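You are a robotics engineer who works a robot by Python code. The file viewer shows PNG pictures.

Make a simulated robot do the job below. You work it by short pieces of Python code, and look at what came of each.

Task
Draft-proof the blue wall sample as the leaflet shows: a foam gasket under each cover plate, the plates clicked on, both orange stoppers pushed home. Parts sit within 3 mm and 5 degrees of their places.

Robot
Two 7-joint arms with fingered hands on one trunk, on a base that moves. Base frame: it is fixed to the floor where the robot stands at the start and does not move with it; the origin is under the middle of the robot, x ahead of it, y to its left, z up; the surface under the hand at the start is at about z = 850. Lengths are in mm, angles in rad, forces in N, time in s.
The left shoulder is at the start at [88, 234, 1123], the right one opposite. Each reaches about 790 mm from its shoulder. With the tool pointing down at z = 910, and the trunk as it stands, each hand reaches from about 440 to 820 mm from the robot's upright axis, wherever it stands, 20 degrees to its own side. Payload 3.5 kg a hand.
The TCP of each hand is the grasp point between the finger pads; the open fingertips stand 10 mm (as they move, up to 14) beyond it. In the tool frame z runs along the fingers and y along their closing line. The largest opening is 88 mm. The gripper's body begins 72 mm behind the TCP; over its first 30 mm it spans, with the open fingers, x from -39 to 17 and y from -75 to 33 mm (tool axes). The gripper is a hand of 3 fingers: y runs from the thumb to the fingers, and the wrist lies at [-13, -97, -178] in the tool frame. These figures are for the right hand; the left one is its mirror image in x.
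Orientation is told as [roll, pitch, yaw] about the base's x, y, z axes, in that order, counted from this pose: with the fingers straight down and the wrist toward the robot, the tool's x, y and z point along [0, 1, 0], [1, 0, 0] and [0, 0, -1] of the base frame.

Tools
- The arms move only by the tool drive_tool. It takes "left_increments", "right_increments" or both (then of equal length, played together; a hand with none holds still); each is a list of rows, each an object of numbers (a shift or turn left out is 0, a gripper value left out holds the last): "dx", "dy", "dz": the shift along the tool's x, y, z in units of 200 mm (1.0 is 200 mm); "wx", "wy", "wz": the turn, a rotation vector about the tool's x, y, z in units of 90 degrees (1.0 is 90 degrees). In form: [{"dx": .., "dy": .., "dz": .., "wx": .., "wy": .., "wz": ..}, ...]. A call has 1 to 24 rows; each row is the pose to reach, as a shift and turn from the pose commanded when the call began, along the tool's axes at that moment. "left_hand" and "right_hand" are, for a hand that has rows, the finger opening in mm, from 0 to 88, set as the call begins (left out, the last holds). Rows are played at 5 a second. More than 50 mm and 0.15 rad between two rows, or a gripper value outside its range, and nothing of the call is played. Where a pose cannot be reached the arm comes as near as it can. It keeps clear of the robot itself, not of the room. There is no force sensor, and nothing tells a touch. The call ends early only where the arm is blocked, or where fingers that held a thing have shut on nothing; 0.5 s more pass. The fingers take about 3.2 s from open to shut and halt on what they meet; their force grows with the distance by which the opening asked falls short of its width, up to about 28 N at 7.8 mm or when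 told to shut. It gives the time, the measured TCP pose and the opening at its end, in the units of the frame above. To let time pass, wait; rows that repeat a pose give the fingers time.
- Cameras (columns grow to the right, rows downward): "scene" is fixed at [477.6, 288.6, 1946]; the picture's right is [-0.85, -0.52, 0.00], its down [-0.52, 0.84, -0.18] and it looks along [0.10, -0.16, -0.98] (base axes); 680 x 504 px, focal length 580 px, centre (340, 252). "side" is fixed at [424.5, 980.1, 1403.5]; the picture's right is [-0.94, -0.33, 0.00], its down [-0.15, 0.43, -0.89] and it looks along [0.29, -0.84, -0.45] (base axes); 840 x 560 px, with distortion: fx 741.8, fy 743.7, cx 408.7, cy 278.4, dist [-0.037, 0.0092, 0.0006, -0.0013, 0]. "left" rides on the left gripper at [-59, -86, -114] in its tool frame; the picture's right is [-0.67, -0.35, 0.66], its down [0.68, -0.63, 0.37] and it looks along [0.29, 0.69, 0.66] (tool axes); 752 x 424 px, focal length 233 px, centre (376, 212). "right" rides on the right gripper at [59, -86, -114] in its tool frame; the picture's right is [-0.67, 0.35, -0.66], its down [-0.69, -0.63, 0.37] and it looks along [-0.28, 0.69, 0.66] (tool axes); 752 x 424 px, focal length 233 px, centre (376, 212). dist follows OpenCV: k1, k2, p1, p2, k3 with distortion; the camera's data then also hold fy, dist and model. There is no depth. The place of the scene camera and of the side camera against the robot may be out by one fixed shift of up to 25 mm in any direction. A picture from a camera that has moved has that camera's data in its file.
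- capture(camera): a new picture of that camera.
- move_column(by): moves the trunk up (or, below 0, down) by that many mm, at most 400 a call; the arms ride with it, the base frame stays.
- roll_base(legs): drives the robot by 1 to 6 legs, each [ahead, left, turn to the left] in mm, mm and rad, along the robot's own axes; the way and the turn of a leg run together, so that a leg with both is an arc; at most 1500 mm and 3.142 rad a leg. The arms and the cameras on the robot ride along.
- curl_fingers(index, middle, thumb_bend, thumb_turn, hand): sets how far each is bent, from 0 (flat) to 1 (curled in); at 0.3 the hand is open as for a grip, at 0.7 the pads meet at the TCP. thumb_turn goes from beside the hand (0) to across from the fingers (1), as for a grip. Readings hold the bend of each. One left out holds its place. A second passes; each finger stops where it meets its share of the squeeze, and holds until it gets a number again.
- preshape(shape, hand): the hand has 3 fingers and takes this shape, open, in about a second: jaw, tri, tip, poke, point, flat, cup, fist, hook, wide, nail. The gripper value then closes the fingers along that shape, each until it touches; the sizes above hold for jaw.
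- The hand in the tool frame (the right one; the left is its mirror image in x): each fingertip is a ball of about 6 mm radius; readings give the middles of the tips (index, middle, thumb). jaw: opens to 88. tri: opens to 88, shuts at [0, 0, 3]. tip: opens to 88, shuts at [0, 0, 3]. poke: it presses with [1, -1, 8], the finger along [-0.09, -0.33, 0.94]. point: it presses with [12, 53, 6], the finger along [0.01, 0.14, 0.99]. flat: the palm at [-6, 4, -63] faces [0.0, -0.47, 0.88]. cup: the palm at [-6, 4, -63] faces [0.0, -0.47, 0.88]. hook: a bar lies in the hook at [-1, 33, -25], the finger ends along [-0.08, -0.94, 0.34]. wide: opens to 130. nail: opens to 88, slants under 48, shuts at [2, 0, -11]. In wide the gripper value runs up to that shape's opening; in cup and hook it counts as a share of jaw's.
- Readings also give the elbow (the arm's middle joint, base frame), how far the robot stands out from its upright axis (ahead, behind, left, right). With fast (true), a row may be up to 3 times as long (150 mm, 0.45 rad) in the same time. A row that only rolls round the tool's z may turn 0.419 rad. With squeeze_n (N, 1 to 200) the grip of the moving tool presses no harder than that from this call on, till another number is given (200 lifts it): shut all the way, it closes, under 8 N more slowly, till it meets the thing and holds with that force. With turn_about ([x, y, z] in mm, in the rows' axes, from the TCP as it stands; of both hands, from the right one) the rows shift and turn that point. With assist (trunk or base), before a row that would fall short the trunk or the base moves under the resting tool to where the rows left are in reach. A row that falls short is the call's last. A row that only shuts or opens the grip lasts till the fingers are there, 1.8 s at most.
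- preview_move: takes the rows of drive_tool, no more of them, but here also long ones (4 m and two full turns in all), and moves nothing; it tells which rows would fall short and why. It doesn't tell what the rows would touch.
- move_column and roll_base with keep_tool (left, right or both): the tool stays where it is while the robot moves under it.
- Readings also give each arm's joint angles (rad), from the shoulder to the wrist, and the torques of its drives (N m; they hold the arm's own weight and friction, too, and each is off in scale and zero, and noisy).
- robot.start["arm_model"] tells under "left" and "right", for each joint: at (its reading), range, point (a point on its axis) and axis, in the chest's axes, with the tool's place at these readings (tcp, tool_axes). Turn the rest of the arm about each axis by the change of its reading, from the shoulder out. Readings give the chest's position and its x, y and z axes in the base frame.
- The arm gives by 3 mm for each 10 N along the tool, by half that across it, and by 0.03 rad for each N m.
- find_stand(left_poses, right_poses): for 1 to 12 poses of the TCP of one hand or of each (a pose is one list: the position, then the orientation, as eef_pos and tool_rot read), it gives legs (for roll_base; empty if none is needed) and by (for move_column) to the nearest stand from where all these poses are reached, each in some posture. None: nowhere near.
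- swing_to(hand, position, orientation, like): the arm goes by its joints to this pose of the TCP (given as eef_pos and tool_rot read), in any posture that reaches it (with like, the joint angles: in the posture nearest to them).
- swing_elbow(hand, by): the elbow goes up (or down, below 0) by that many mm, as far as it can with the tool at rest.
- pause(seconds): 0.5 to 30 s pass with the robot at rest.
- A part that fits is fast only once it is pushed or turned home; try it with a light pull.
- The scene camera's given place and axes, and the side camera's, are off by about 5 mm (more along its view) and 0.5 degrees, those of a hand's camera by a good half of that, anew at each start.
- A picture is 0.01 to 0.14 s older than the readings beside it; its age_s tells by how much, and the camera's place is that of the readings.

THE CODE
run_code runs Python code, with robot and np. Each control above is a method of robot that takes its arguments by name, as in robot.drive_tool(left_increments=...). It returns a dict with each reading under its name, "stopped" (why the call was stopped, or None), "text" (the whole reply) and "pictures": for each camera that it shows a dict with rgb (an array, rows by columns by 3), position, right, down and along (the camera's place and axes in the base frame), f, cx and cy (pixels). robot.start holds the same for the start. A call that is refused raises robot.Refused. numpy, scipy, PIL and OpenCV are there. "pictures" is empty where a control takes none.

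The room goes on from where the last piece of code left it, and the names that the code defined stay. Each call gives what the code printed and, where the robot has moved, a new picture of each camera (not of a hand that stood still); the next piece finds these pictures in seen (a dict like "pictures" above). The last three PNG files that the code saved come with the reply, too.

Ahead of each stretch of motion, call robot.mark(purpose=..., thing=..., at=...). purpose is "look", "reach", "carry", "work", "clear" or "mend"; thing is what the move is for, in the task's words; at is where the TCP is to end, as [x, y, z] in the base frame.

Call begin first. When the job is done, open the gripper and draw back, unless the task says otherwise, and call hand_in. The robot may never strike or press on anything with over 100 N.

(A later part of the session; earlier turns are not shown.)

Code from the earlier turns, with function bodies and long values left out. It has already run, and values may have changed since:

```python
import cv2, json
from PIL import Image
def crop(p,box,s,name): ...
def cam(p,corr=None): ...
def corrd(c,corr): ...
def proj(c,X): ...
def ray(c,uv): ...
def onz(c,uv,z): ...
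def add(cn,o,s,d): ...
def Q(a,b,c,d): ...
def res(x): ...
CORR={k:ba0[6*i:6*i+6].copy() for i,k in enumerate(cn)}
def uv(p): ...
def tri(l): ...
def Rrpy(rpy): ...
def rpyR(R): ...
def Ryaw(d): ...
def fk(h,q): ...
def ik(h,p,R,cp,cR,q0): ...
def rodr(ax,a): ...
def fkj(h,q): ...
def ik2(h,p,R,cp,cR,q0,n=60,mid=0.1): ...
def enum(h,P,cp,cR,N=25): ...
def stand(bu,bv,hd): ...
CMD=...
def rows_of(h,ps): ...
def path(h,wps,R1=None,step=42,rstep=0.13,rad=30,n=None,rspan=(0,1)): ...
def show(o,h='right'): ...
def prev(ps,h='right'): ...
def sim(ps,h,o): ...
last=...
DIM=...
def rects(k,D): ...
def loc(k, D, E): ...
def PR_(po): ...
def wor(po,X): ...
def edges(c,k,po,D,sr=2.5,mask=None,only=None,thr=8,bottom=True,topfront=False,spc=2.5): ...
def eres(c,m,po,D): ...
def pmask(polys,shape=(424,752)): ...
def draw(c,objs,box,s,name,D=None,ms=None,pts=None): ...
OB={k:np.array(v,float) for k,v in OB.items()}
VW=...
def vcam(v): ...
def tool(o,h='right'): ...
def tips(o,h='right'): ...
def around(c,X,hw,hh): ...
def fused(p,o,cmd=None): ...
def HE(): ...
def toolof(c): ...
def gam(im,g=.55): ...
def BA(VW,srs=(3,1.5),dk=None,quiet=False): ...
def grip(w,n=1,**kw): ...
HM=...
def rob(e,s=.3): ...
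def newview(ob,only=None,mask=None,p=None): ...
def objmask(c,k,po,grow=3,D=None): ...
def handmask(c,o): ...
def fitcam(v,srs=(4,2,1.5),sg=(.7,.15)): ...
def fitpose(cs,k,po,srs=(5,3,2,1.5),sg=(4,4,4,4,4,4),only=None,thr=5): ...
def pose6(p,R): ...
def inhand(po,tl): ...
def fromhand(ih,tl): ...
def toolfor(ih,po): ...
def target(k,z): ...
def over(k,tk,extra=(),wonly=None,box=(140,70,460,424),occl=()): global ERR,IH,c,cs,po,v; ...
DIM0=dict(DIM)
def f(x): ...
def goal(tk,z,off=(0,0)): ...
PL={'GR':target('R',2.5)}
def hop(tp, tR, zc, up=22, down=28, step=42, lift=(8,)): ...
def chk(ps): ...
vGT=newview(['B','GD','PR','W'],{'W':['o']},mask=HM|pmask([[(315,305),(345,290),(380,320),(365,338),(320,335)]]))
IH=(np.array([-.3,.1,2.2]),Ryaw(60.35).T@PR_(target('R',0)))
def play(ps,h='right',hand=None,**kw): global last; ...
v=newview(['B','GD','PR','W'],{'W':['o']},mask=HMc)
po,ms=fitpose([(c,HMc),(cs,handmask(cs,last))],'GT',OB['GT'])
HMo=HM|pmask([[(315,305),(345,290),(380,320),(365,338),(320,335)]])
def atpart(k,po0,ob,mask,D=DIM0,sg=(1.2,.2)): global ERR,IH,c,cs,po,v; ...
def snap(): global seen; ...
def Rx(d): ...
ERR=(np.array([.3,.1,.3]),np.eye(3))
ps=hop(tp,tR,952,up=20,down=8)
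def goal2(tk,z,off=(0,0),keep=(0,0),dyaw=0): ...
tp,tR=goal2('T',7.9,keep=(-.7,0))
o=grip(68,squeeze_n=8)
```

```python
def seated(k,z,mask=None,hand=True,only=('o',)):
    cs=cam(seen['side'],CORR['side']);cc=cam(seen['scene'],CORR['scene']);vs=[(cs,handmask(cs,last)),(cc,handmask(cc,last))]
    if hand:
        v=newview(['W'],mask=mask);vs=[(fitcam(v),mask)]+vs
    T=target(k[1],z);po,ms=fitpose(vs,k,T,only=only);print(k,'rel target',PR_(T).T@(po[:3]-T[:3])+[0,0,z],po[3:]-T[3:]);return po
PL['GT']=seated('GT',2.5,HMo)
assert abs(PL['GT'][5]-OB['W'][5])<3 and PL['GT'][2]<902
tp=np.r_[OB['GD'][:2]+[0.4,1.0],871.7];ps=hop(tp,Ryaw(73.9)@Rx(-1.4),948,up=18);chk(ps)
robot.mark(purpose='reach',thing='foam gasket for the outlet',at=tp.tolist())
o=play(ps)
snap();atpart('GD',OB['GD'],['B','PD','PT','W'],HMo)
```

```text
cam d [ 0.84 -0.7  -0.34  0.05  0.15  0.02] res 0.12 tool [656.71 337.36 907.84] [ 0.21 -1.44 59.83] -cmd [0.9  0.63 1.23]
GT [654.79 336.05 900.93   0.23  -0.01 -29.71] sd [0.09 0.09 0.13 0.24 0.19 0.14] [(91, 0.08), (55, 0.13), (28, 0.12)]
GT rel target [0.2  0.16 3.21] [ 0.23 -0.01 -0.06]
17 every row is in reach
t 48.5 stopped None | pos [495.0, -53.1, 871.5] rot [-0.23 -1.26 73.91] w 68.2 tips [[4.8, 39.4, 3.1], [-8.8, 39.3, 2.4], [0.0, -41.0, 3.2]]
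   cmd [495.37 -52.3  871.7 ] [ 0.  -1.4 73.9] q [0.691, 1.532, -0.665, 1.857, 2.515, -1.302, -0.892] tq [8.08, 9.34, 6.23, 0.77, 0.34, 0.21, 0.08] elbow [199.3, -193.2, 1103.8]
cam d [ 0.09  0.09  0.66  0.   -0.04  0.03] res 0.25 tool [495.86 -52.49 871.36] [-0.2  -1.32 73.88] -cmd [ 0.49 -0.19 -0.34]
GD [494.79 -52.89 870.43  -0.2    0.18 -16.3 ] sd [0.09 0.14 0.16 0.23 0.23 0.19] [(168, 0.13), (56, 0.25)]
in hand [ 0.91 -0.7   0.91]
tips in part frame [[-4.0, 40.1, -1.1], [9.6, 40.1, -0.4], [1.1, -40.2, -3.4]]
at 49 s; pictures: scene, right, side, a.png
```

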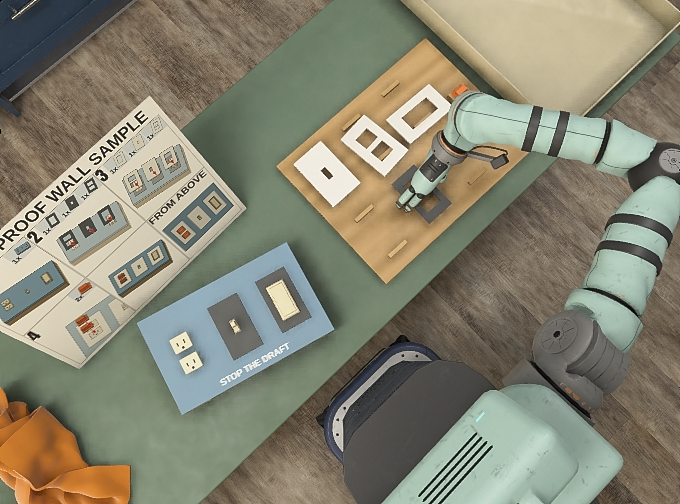

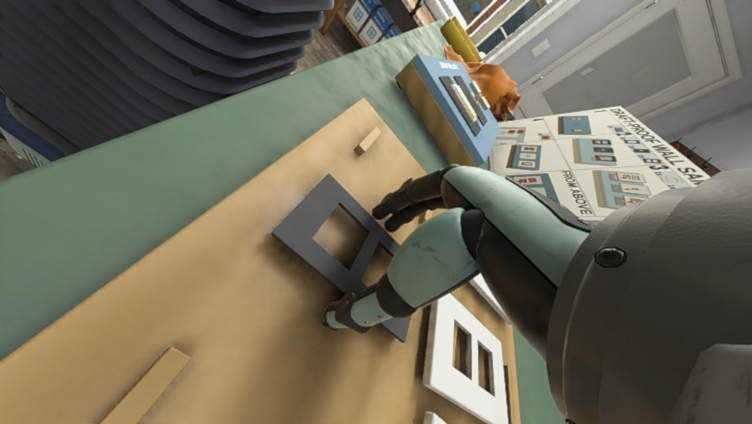

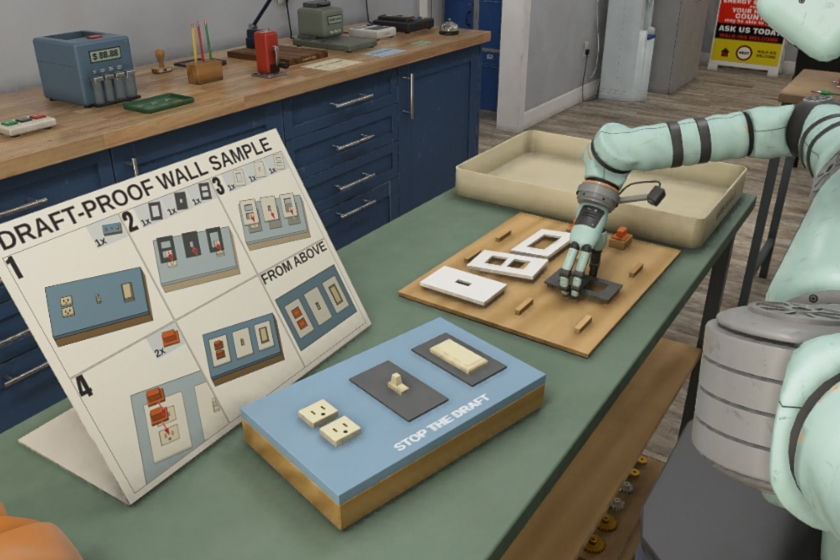

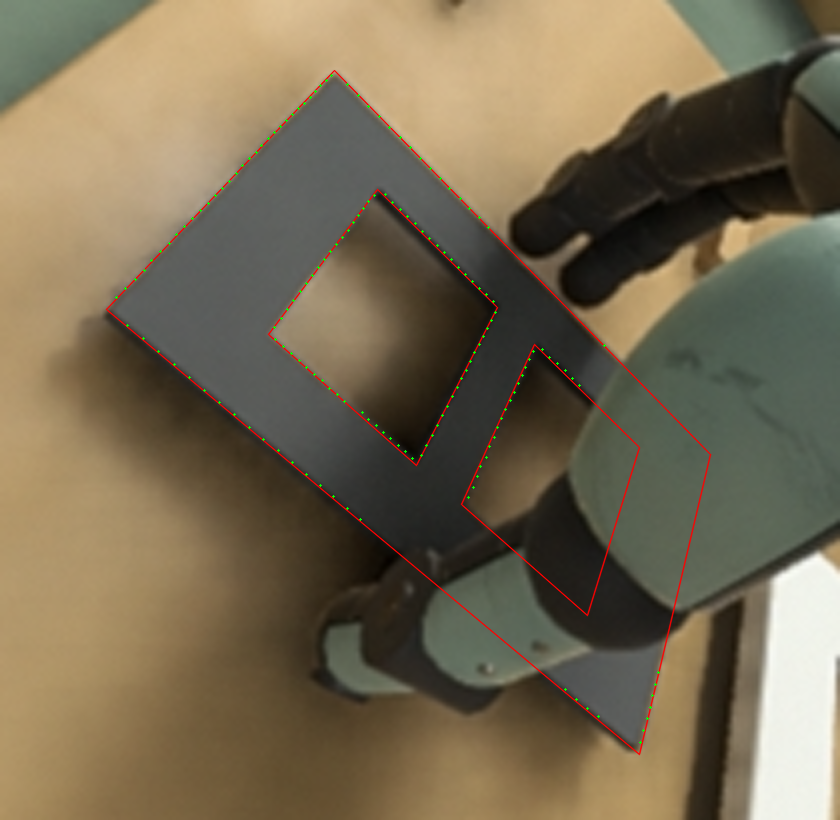

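```python
vGD=v
o=play(path('right',[CMD['right'][0]+[0,0,.7]],n=2)+[(CMD['right'][0]+[0,0,.7],CMD['right'][1])]*4,hand=0,squeeze_n=3)
snap();atpart('GD',po,['B','PD','PT','W'],HM)
```

```text
t 50.5 stopped None | pos [495.1, -52.9, 871.7] rot [-0.23 -1.26 73.91] w 54.9 tips [[5.3, 33.1, 3.1], [-8.4, 32.9, 2.4], [0.2, -36.6, 2.5]]
   cmd [495.37 -52.3  872.4 ] [ 0.  -1.4 73.9] q [0.691, 1.532, -0.665, 1.859, 2.515, -1.3, -0.892] tq [7.87, 9.29, 6.35, 0.47, 0.41, 0.12, 0.02] elbow [199.3, -193.2, 1103.8]
cam d [ 0.04 -0.03  0.77  0.02 -0.04  0.02] res 0.23 tool [495.88 -52.25 871.63] [-0.2  -1.3  73.85] -cmd [ 0.52  0.05 -0.77]
GD [494.67 -53.28 870.61  -0.53   0.18 -16.34] sd [0.09 0.13 0.16 0.22 0.22 0.18] [(171, 0.13), (56, 0.25)]
in hand [ 0.88 -1.36  0.99]
tips in part frame [[-4.5, 34.5, -1.0], [9.2, 34.3, -0.3], [0.8, -35.2, -2.6]]
at 51 s; pictures: scene, right, side, a.png
```

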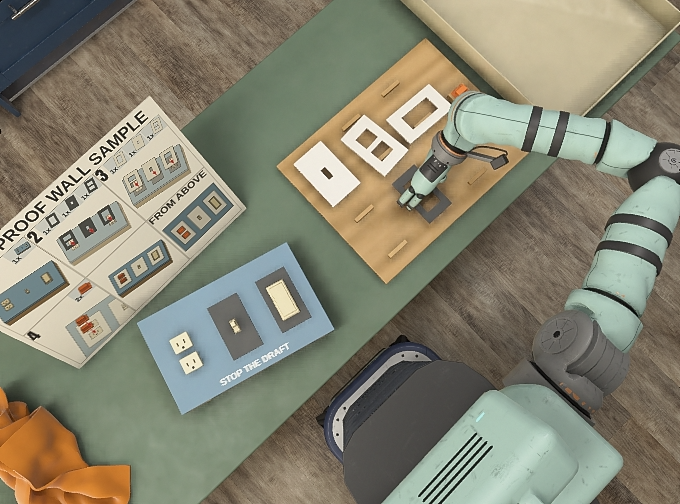

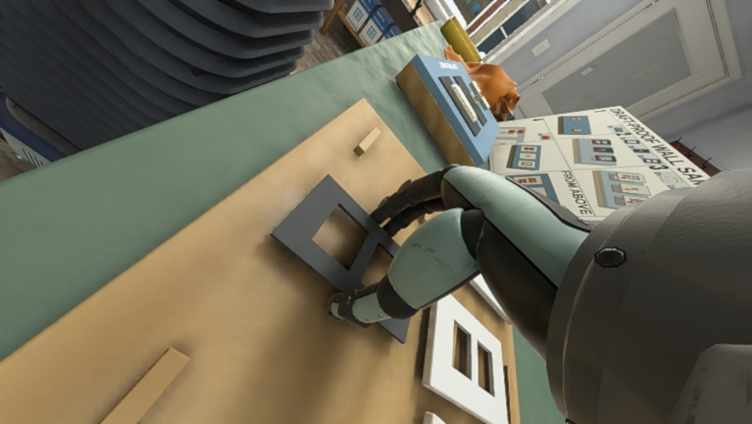

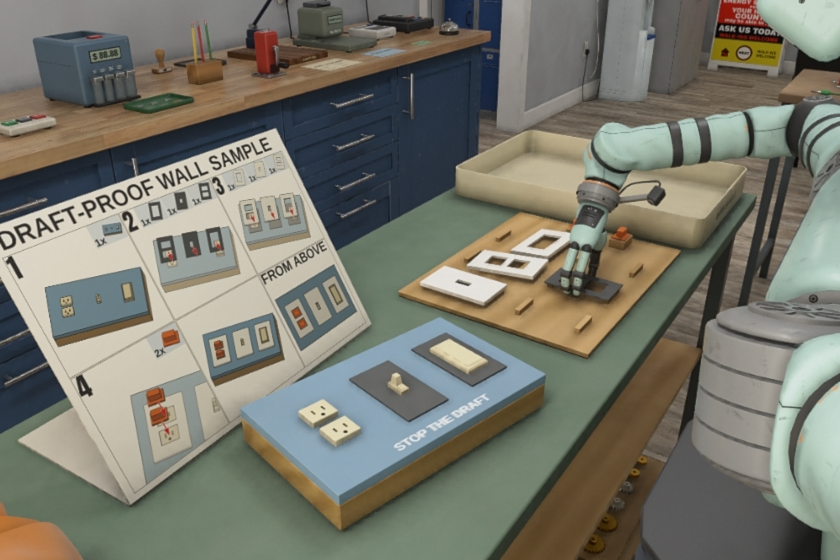

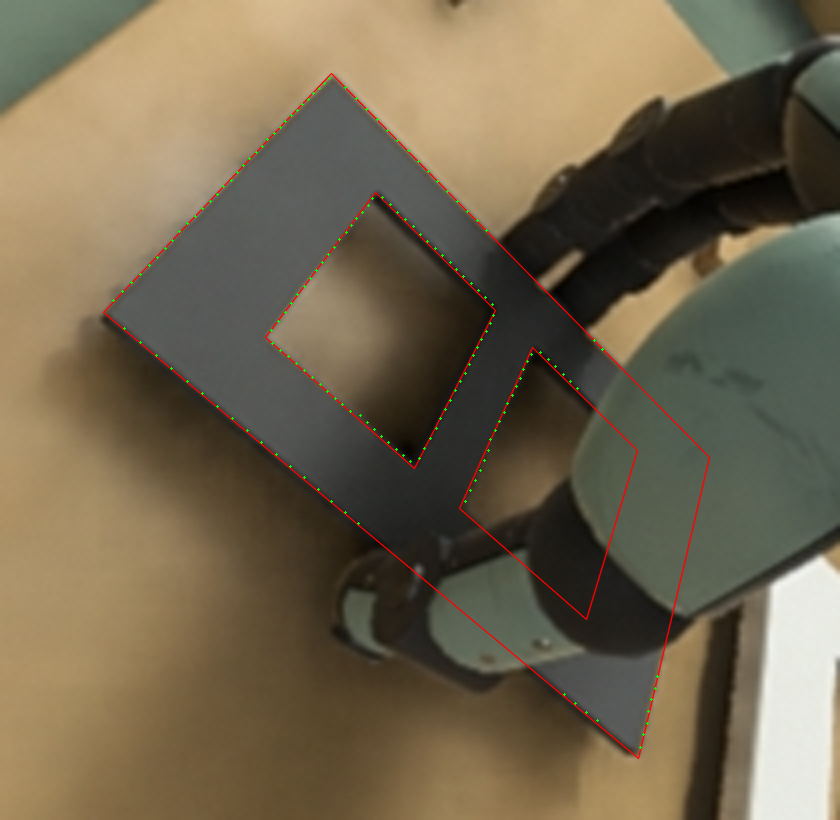

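```python
ERR=(np.array([.4,.1,.2]),np.eye(3))
tp,tR=goal('D',20);ps=hop(tp,tR,952,up=20,down=12);chk(ps)
robot.mark(purpose='carry',thing='foam gasket for the outlet',at=[float(tp[0]),float(tp[1]),908])
o=play(ps)
if not o['stopped']:
    snap();over('GD','D',occl=[('GR',PL['GR'])],box=(100,70,460,424))
```

```text
19 every row is in reach
t 55.5 stopped None | pos [703.0, 420.0, 915.9] rot [-0.4  -1.49 60.56] w 54.2 tips [[5.3, 33.1, 3.1], [-8.9, 32.5, 3.8], [0.2, -36.6, 2.5]]
   cmd [702.55 419.19 918.57] [-0.38 -1.84 60.55] q [1.609, 0.209, -1.136, 1.236, 1.67, -1.148, 0.302] tq [15.17, 3.34, 6.34, 1.16, 0.2, 0.21, 0.0] elbow [492.4, 91.6, 1078.0]
cam d [-0.1   0.49  0.14  0.01  0.02  0.07] res 0.0 tool [702.82 419.46 916.61] [-0.41 -1.61 60.62] -cmd [ 0.27  0.27 -1.96]
GD [701.9  419.38 915.41  -1.28   1.68 -29.82] sd [0.18 0.2  0.26 0.3  0.32 0.22] [(156, 0.13)]
GD [701.4  418.62 915.81  -0.02   1.75 -29.57] sd [0.08 0.08 0.1  0.24 0.18 0.15] [(150, 0.11), (84, 0.13), (39, 0.13)]
in hand [ 0.84 -1.45  0.76] rel target [-0.15 -0.02 18.08] [-0.02  1.75  0.08]
at 56 s; pictures: scene, right, side, a.png, b.png
```

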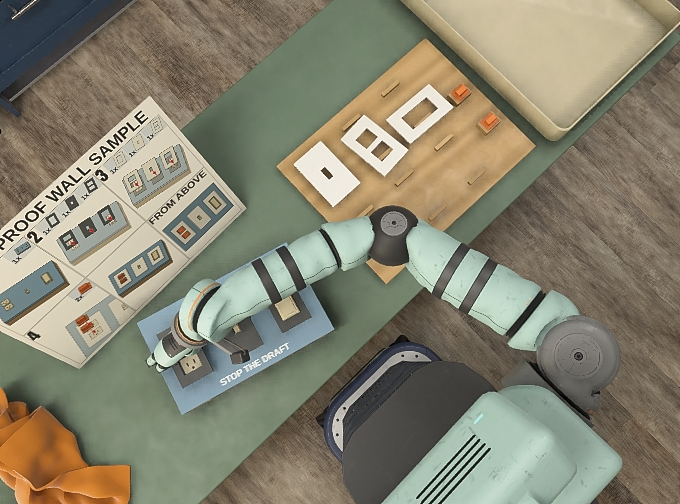

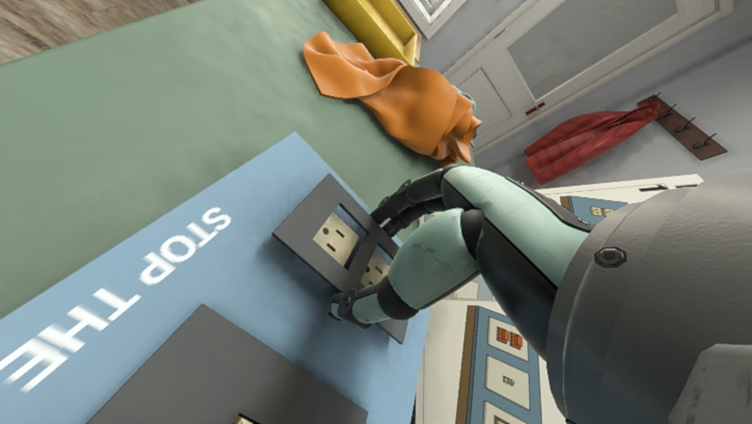

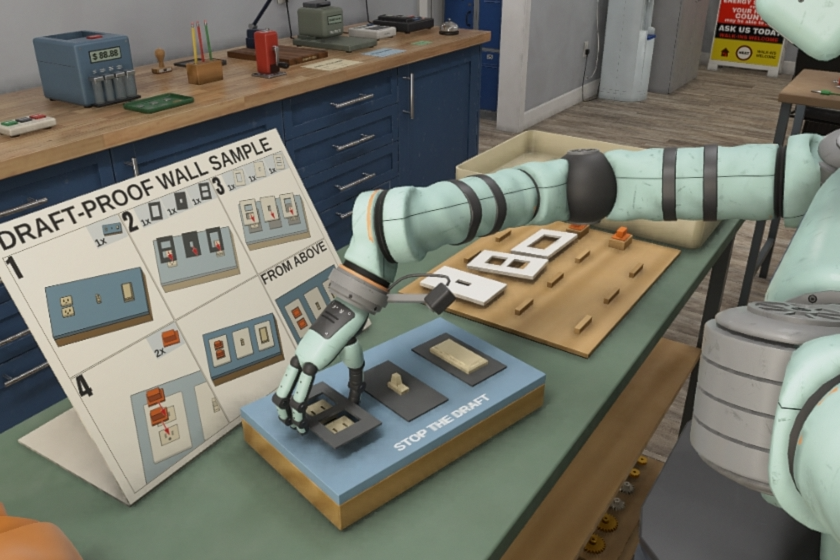

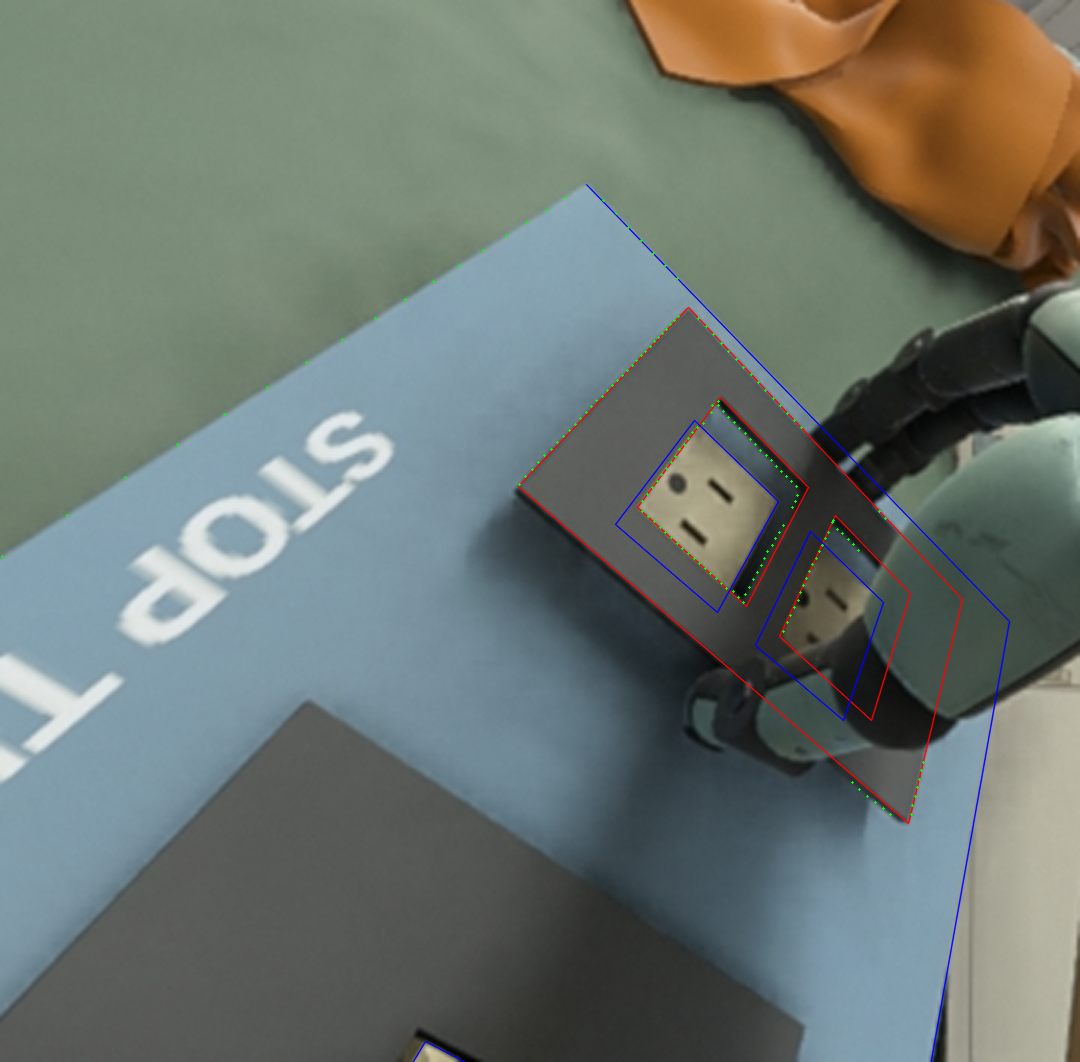

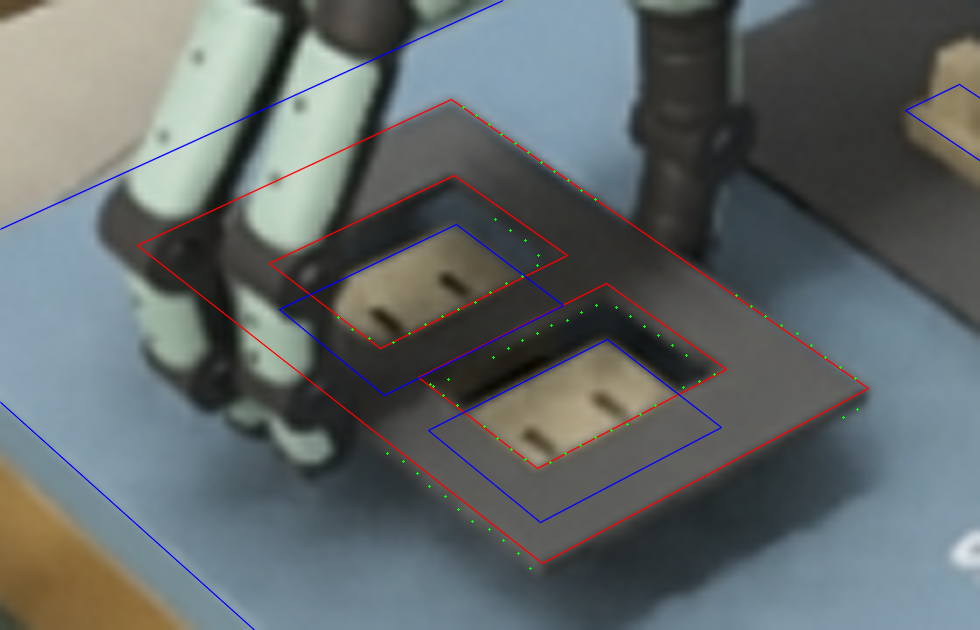

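```python
VW.append(v)
tp,tR=goal2('D',9.2,keep=(0,.4));print(tp,np.degrees(rpyR(tR)))
robot.mark(purpose='carry',thing='foam gasket for the outlet',at=tp.tolist())
o=play(path('right',[tp],tR,step=3.2,rspan=(0,.5)))
snap();over('GD','D',occl=[('GR',PL['GR'])],box=(100,70,460,424));crop(gam(seen['right']['rgb'],.7),(255,165,455,350),5,'a.png')
```

```text
[702.67 419.14 909.71] [-1.74 -1.85 60.51]
t 56.7 stopped None | pos [702.7, 420.5, 908.6] rot [-1.49 -1.66 60.73] w 54.3 tips [[5.3, 32.0, 2.0], [-8.9, 32.5, 3.8], [-1.3, -36.1, 2.0]]
   cmd [702.67 419.14 909.71] [-1.74 -1.85 60.51] q [1.595, 0.209, -1.148, 1.248, 1.632, -1.129, 0.304] tq [13.85, 3.19, 5.19, 1.4, 0.2, -0.04, 0.04] elbow [489.7, 87.3, 1072.1]
cam d [0.01 0.6  0.23 0.03 0.   0.07] res 0.01 tool [703.05 419.42 908.76] [-1.64 -1.72 60.7 ] -cmd [ 0.38  0.28 -0.95]
GD [702.27 419.29 907.61  -1.17   0.52 -29.3 ] sd [0.19 0.2  0.29 0.32 0.37 0.23] [(172, 0.15)]
GD [701.88 418.77 908.15  -1.36   1.01 -29.42] sd [0.09 0.11 0.11 0.26 0.21 0.17] [(170, 0.25), (99, 0.25), (42, 0.13)]
in hand [ 0.72 -1.16  0.56] rel target [ 0.2   0.35 10.42] [-1.36  1.01  0.23]
at 57 s; pictures: scene, right, side, b.png, a.png
```

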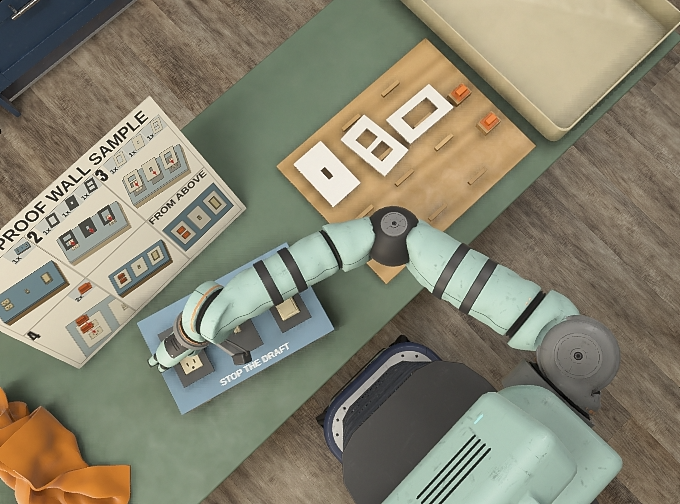

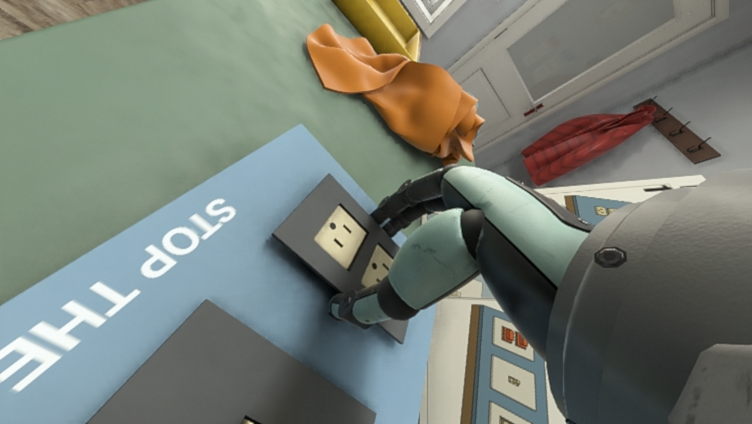

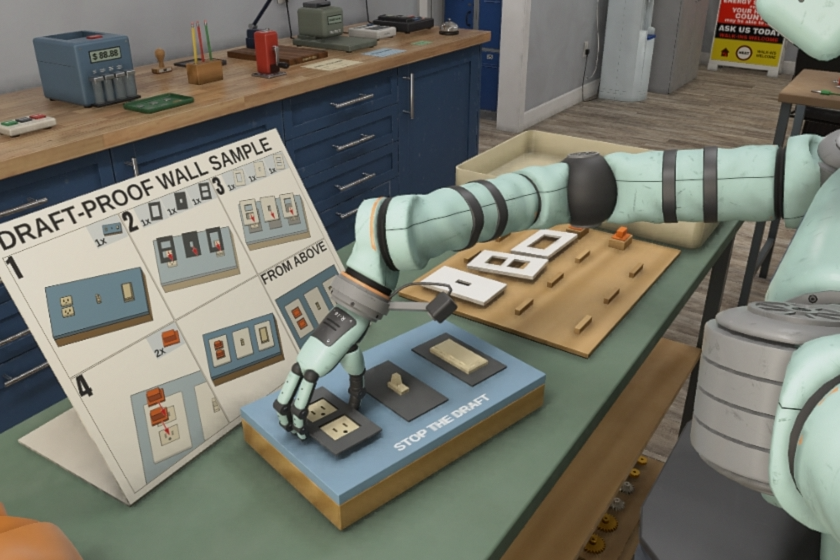

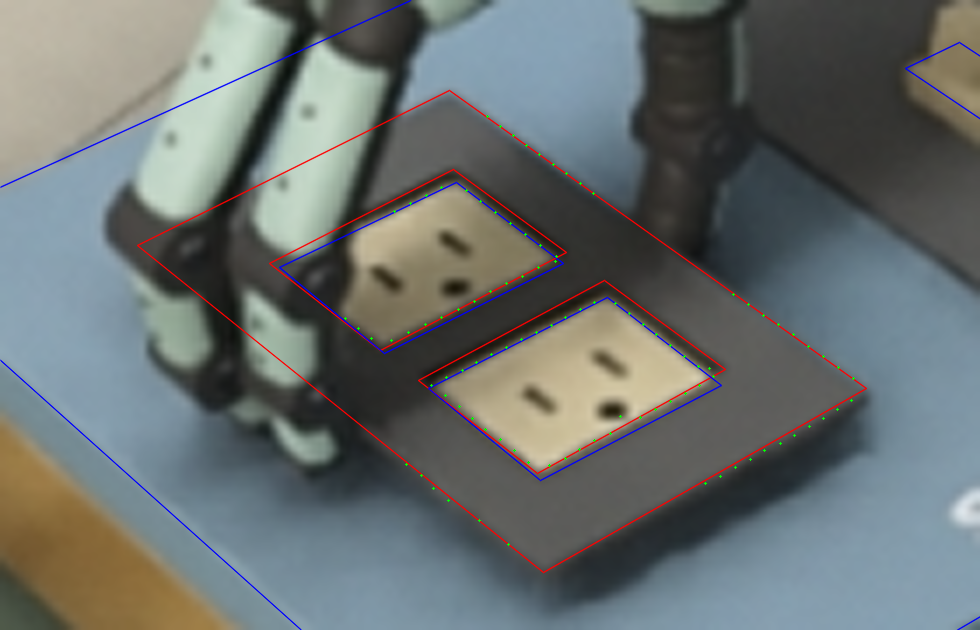

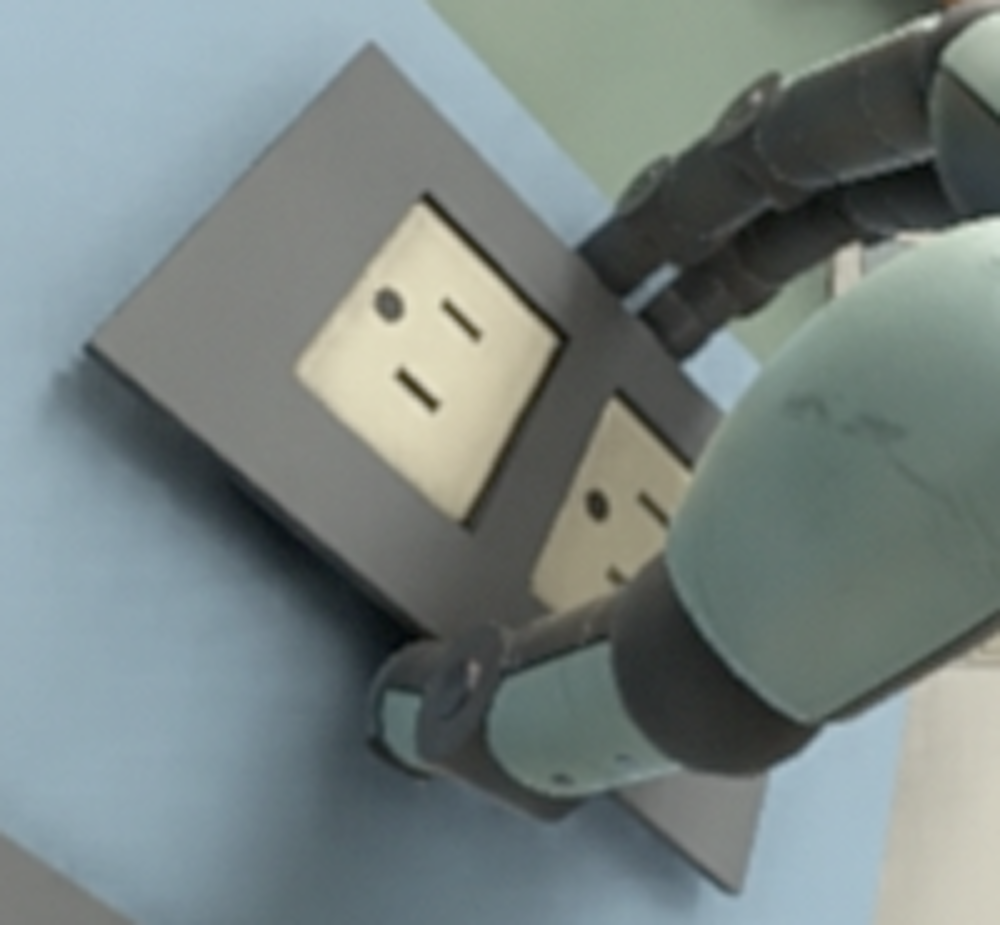

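```python
vOut=v
robot.mark(purpose='clear',thing='foam gasket for the outlet',at=[703,419,945])
o=grip(80,squeeze_n=8)
snap();crop(gam(seen['right']['rgb'],.7),(255,165,455,350),5,'a.png');crop(seen['side'],(260,370,400,470),7,'b.png')
HMw=HM|pmask([[(308,315),(345,290),(380,320),(365,340),(318,350)],[(370,198),(410,175),(420,220),(385,232)]])
PL['GD']=seated('GD',2.5,HMw)
```

```text
t 58.0 stopped None | pos [701.9, 417.8, 907.2] rot [-1.49 -1.66 60.73] w 81.8 tips [[4.9, 46.4, 3.4], [-8.8, 45.5, 3.1], [-0.5, -49.2, 2.3]]
   cmd [702.67 419.14 909.71] [-1.74 -1.85 60.51] q [1.593, 0.211, -1.148, 1.248, 1.63, -1.127, 0.304] tq [14.47, 3.05, 6.1, 1.51, 0.1, 0.32, 0.02] elbow [489.7, 87.3, 1072.1]
cam d [ 0.15  0.24  0.3  -0.09 -0.07  0.06] res 0.12 tool [702.86 418.64 908.22] [-1.62 -1.85 60.68] -cmd [ 0.19 -0.49 -1.49]
GD [701.76 418.26 901.03   0.27   0.02 -28.81] sd [0.09 0.08 0.12 0.22 0.18 0.14] [(91, 0.09), (67, 0.12), (30, 0.13)]
GD rel target [ 0.34 -0.15  3.29] [0.27 0.02 0.84]
at 58 s; pictures: scene, right, side, a.png, b.png
```

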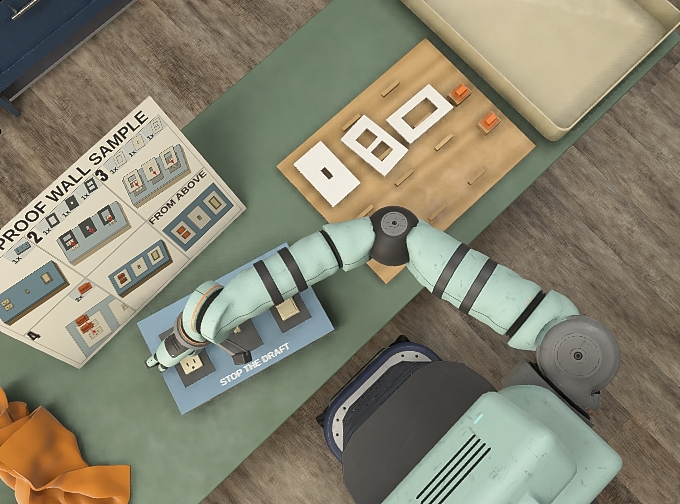

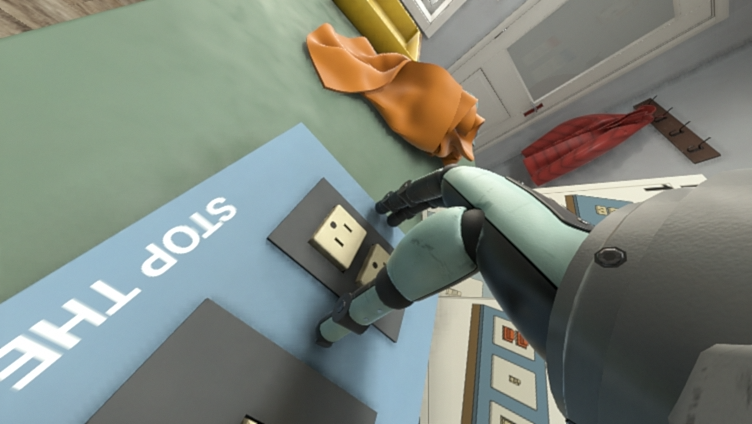

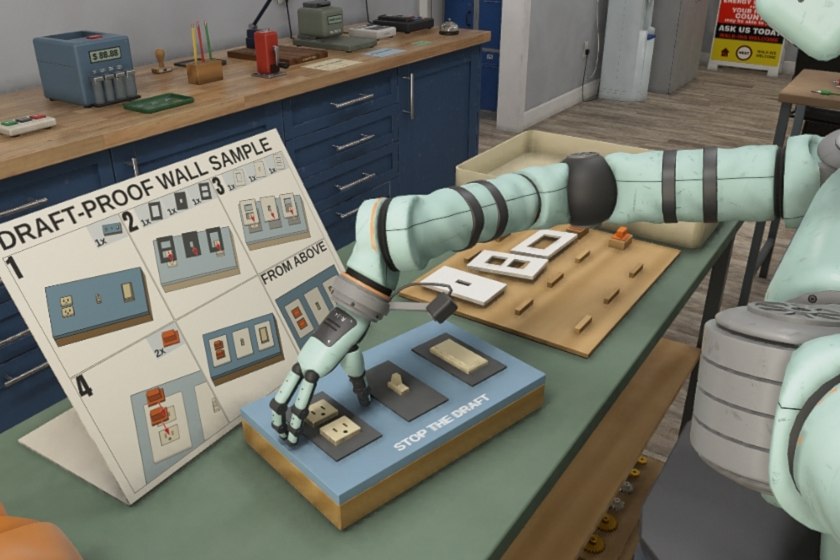

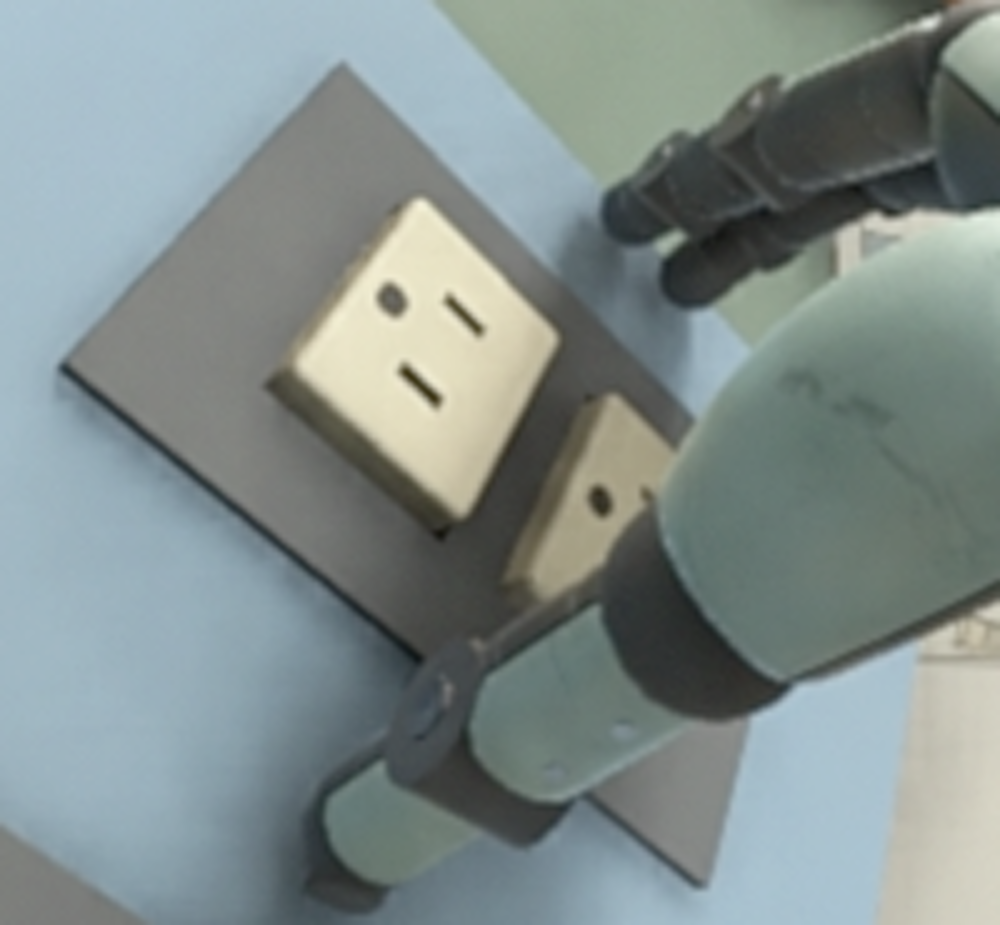

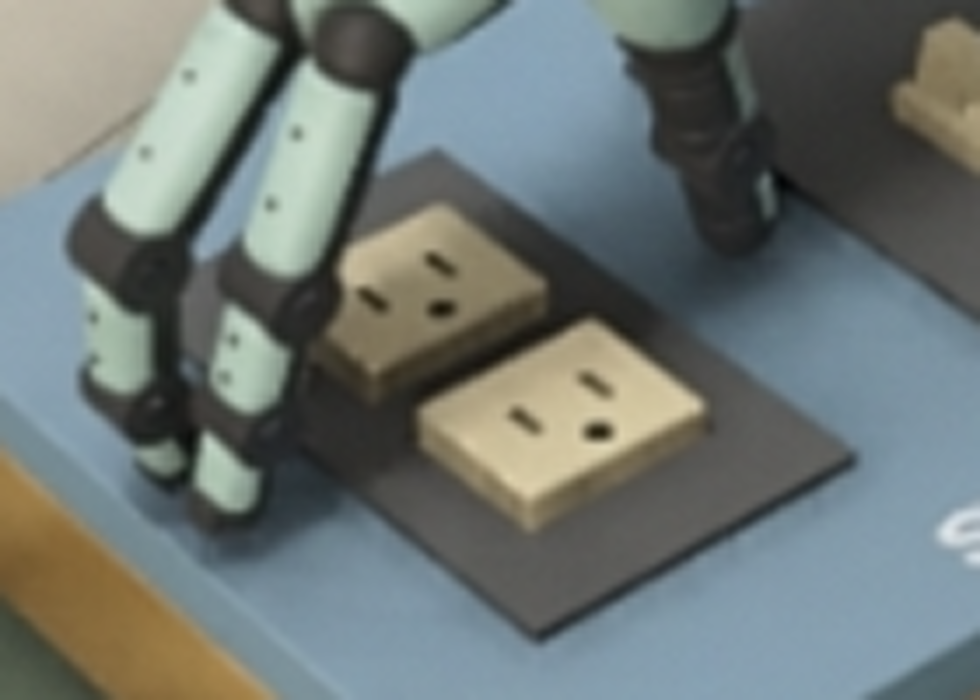

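```python
vOpen=newview(['W'],mask=HMw);fitcam(vOpen)
def ruler(c,po,xy,zs,hw=16,s=18):
    X_=wor(po,[[*xy,z] for z in zs]);b=around(c,X_.mean(0),hw,hw)
    im=cv2.resize(gam(c['rgb'][b[1]:b[3],b[0]:b[2]],.7),None,fx=s,fy=s,interpolation=cv2.INTER_CUBIC)
    for z,p in zip(zs,proj(c,X_)):
        q=tuple(((p-b[:2])*s).astype(int).tolist());cv2.circle(im,q,2,(255,0,0),-1);cv2.putText(im,str(z),(q[0]+3,q[1]-4),0,.4,(0,0,255))
    return im
zs=[0,-2,-4,-6,-8]
c1=vcam(vGT);c2=vcam(VW[8]);c3=vcam(vGD);c4=vcam(VW[2])
Image.fromarray(np.vstack([np.hstack([ruler(c1,OB['PR'],(-10,35),zs),ruler(c2,OB['PT'],(-57,-35),zs)]),np.hstack([ruler(c3,OB['PD'],(-57,-35),zs),ruler(c4,OB['PT'],(-57,35),zs)])])).save('a.png')
draw(c1,[('PR',OB['PR']),('B',OB['B'])],(390,270,540,424),6,'b.png')
draw(c3,[('PD',OB['PD']),('B',OB['B'])],(400,280,540,424),6,'c.png')
```

```text
cam d [ 0.15  0.25  0.32 -0.09 -0.07  0.06] res 0.12 tool [702.87 418.65 908.21] [-1.61 -1.85 60.68] -cmd [ 0.2  -0.48 -1.51]
at 58 s; pictures: a.png, b.png, c.png
```

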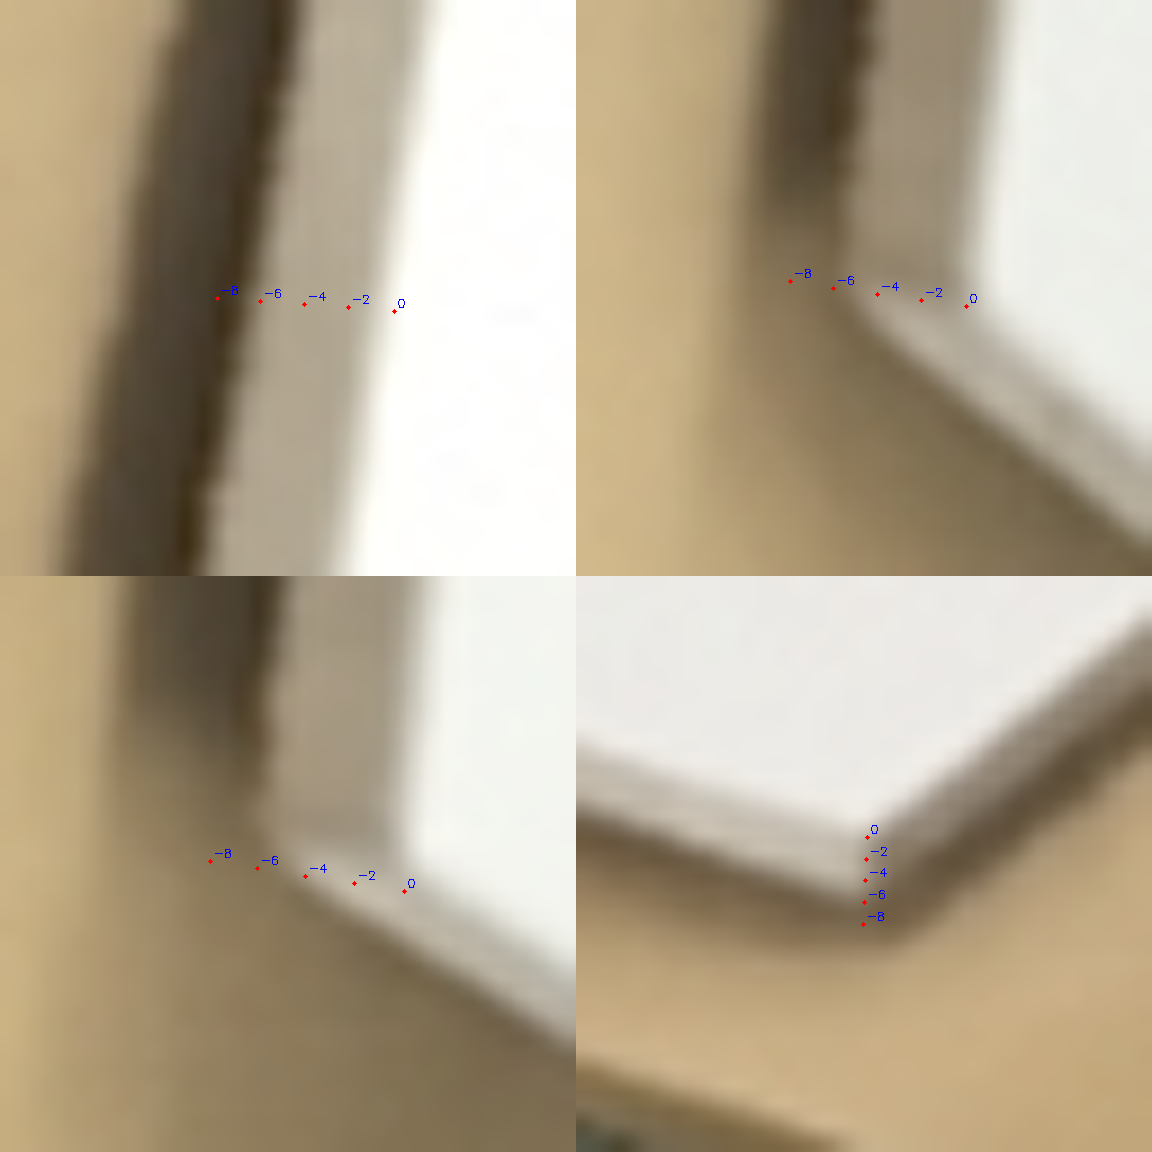

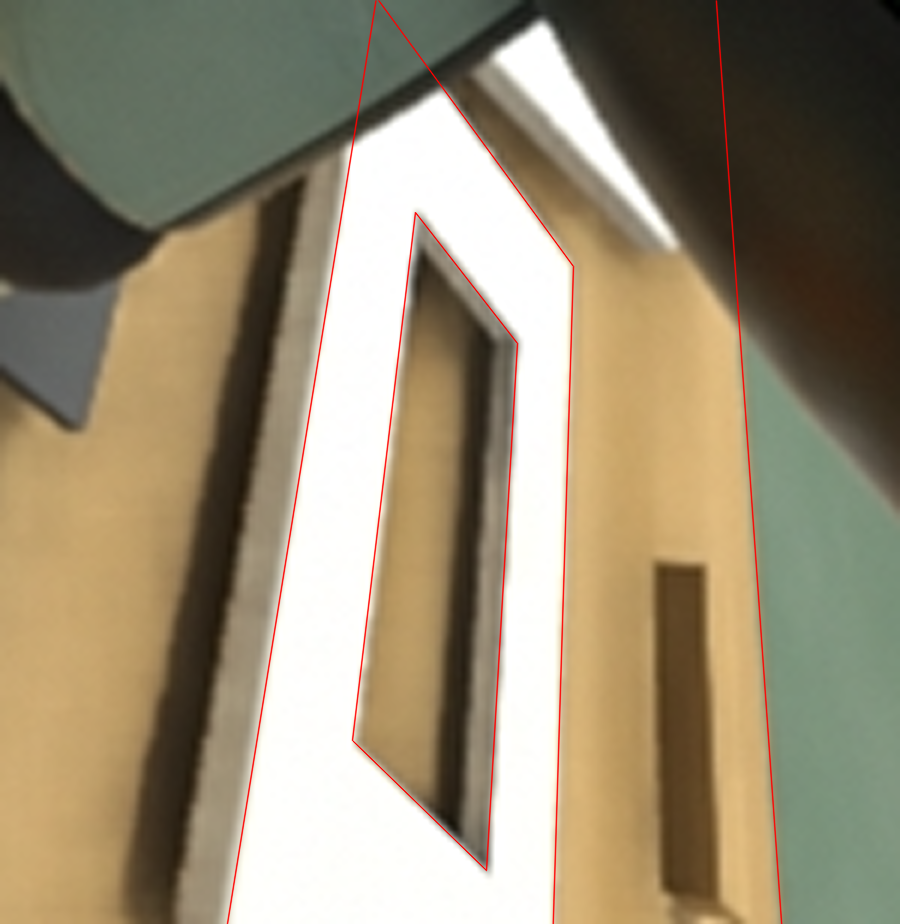

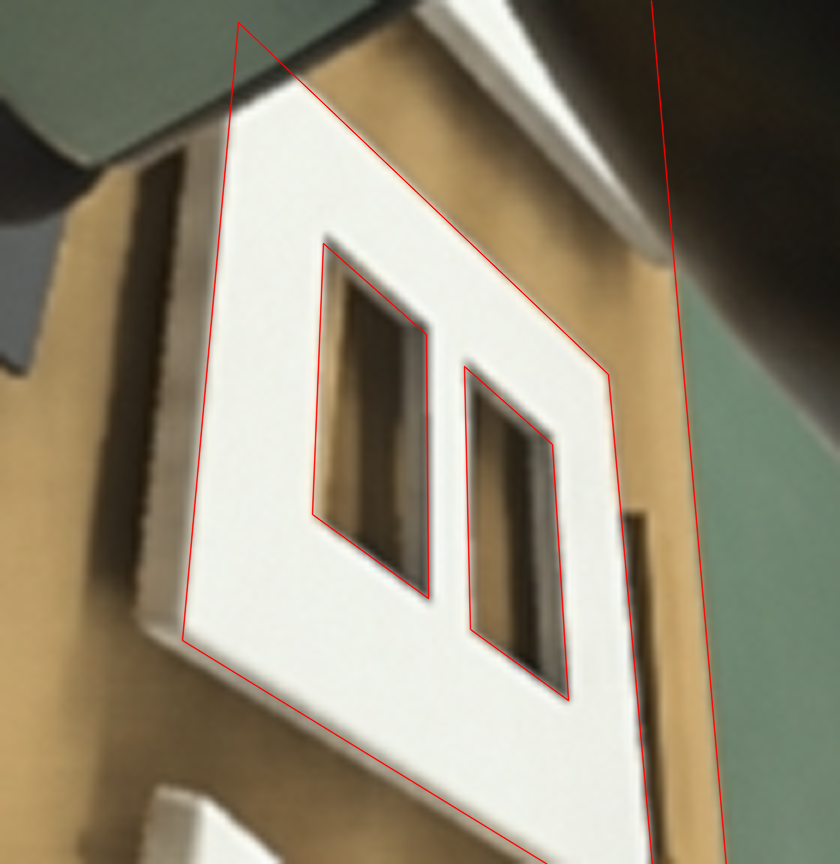

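```python
for D in (DIM,DIM0): D.update(pT=0,pL=114.1,pW=70.2,prL=67,prW=34,ptL=24.6,ptW=11.2,pdL=28.8,pdW=33.6)
OB['PR']=np.array([*OB['PR'][:3],-OB['PR'][3],-OB['PR'][4],OB['PR'][5]-180])
tp=np.r_[OB['PT'][:2]+[0.0,1.0],872.2];ps=hop(tp,Ryaw(73.8)@Rx(-1.2),950,up=18);chk(ps)
robot.mark(purpose='reach',thing='cover plate for the toggle switch',at=tp.tolist())
o=play(ps)
snap();atpart('PT',OB['PT'],['B','PD','W'],HMw)
```

```text
17 every row is in reach
t 62.1 stopped None | pos [668.8, 5.7, 872.2] rot [-0.11 -0.63 73.68] w 78.4 tips [[4.9, 46.4, 3.4], [-8.8, 45.5, 3.1], [0.1, -47.3, 2.3]]
   cmd [668.53   6.59 872.2 ] [ 0.  -1.2 73.8] q [1.15, 0.944, -0.791, 1.276, 2.325, -1.587, -0.658] tq [14.17, 6.66, 5.97, 1.89, 0.4, 0.19, 0.03] elbow [364.5, -126.7, 1040.1]
cam d [ 0.44 -0.4  -0.03  0.1   0.1   0.13] res 0.13 tool [668.69   6.   872.64] [-0.09 -0.7  73.8 ] -cmd [ 0.16 -0.59  0.44]
PT [668.81   5.98 871.29  -0.64  -0.26 -16.37] sd [0.08 0.12 0.18 0.25 0.27 0.14] [(128, 0.13), (50, 0.18)]
in hand [-0.12 -0.01  1.35]
tips in part frame [[-5.2, 46.4, -1.0], [8.5, 45.6, -0.7], [-0.1, -47.3, -2.1]]
at 62 s; pictures: scene, right, side, a.png
```

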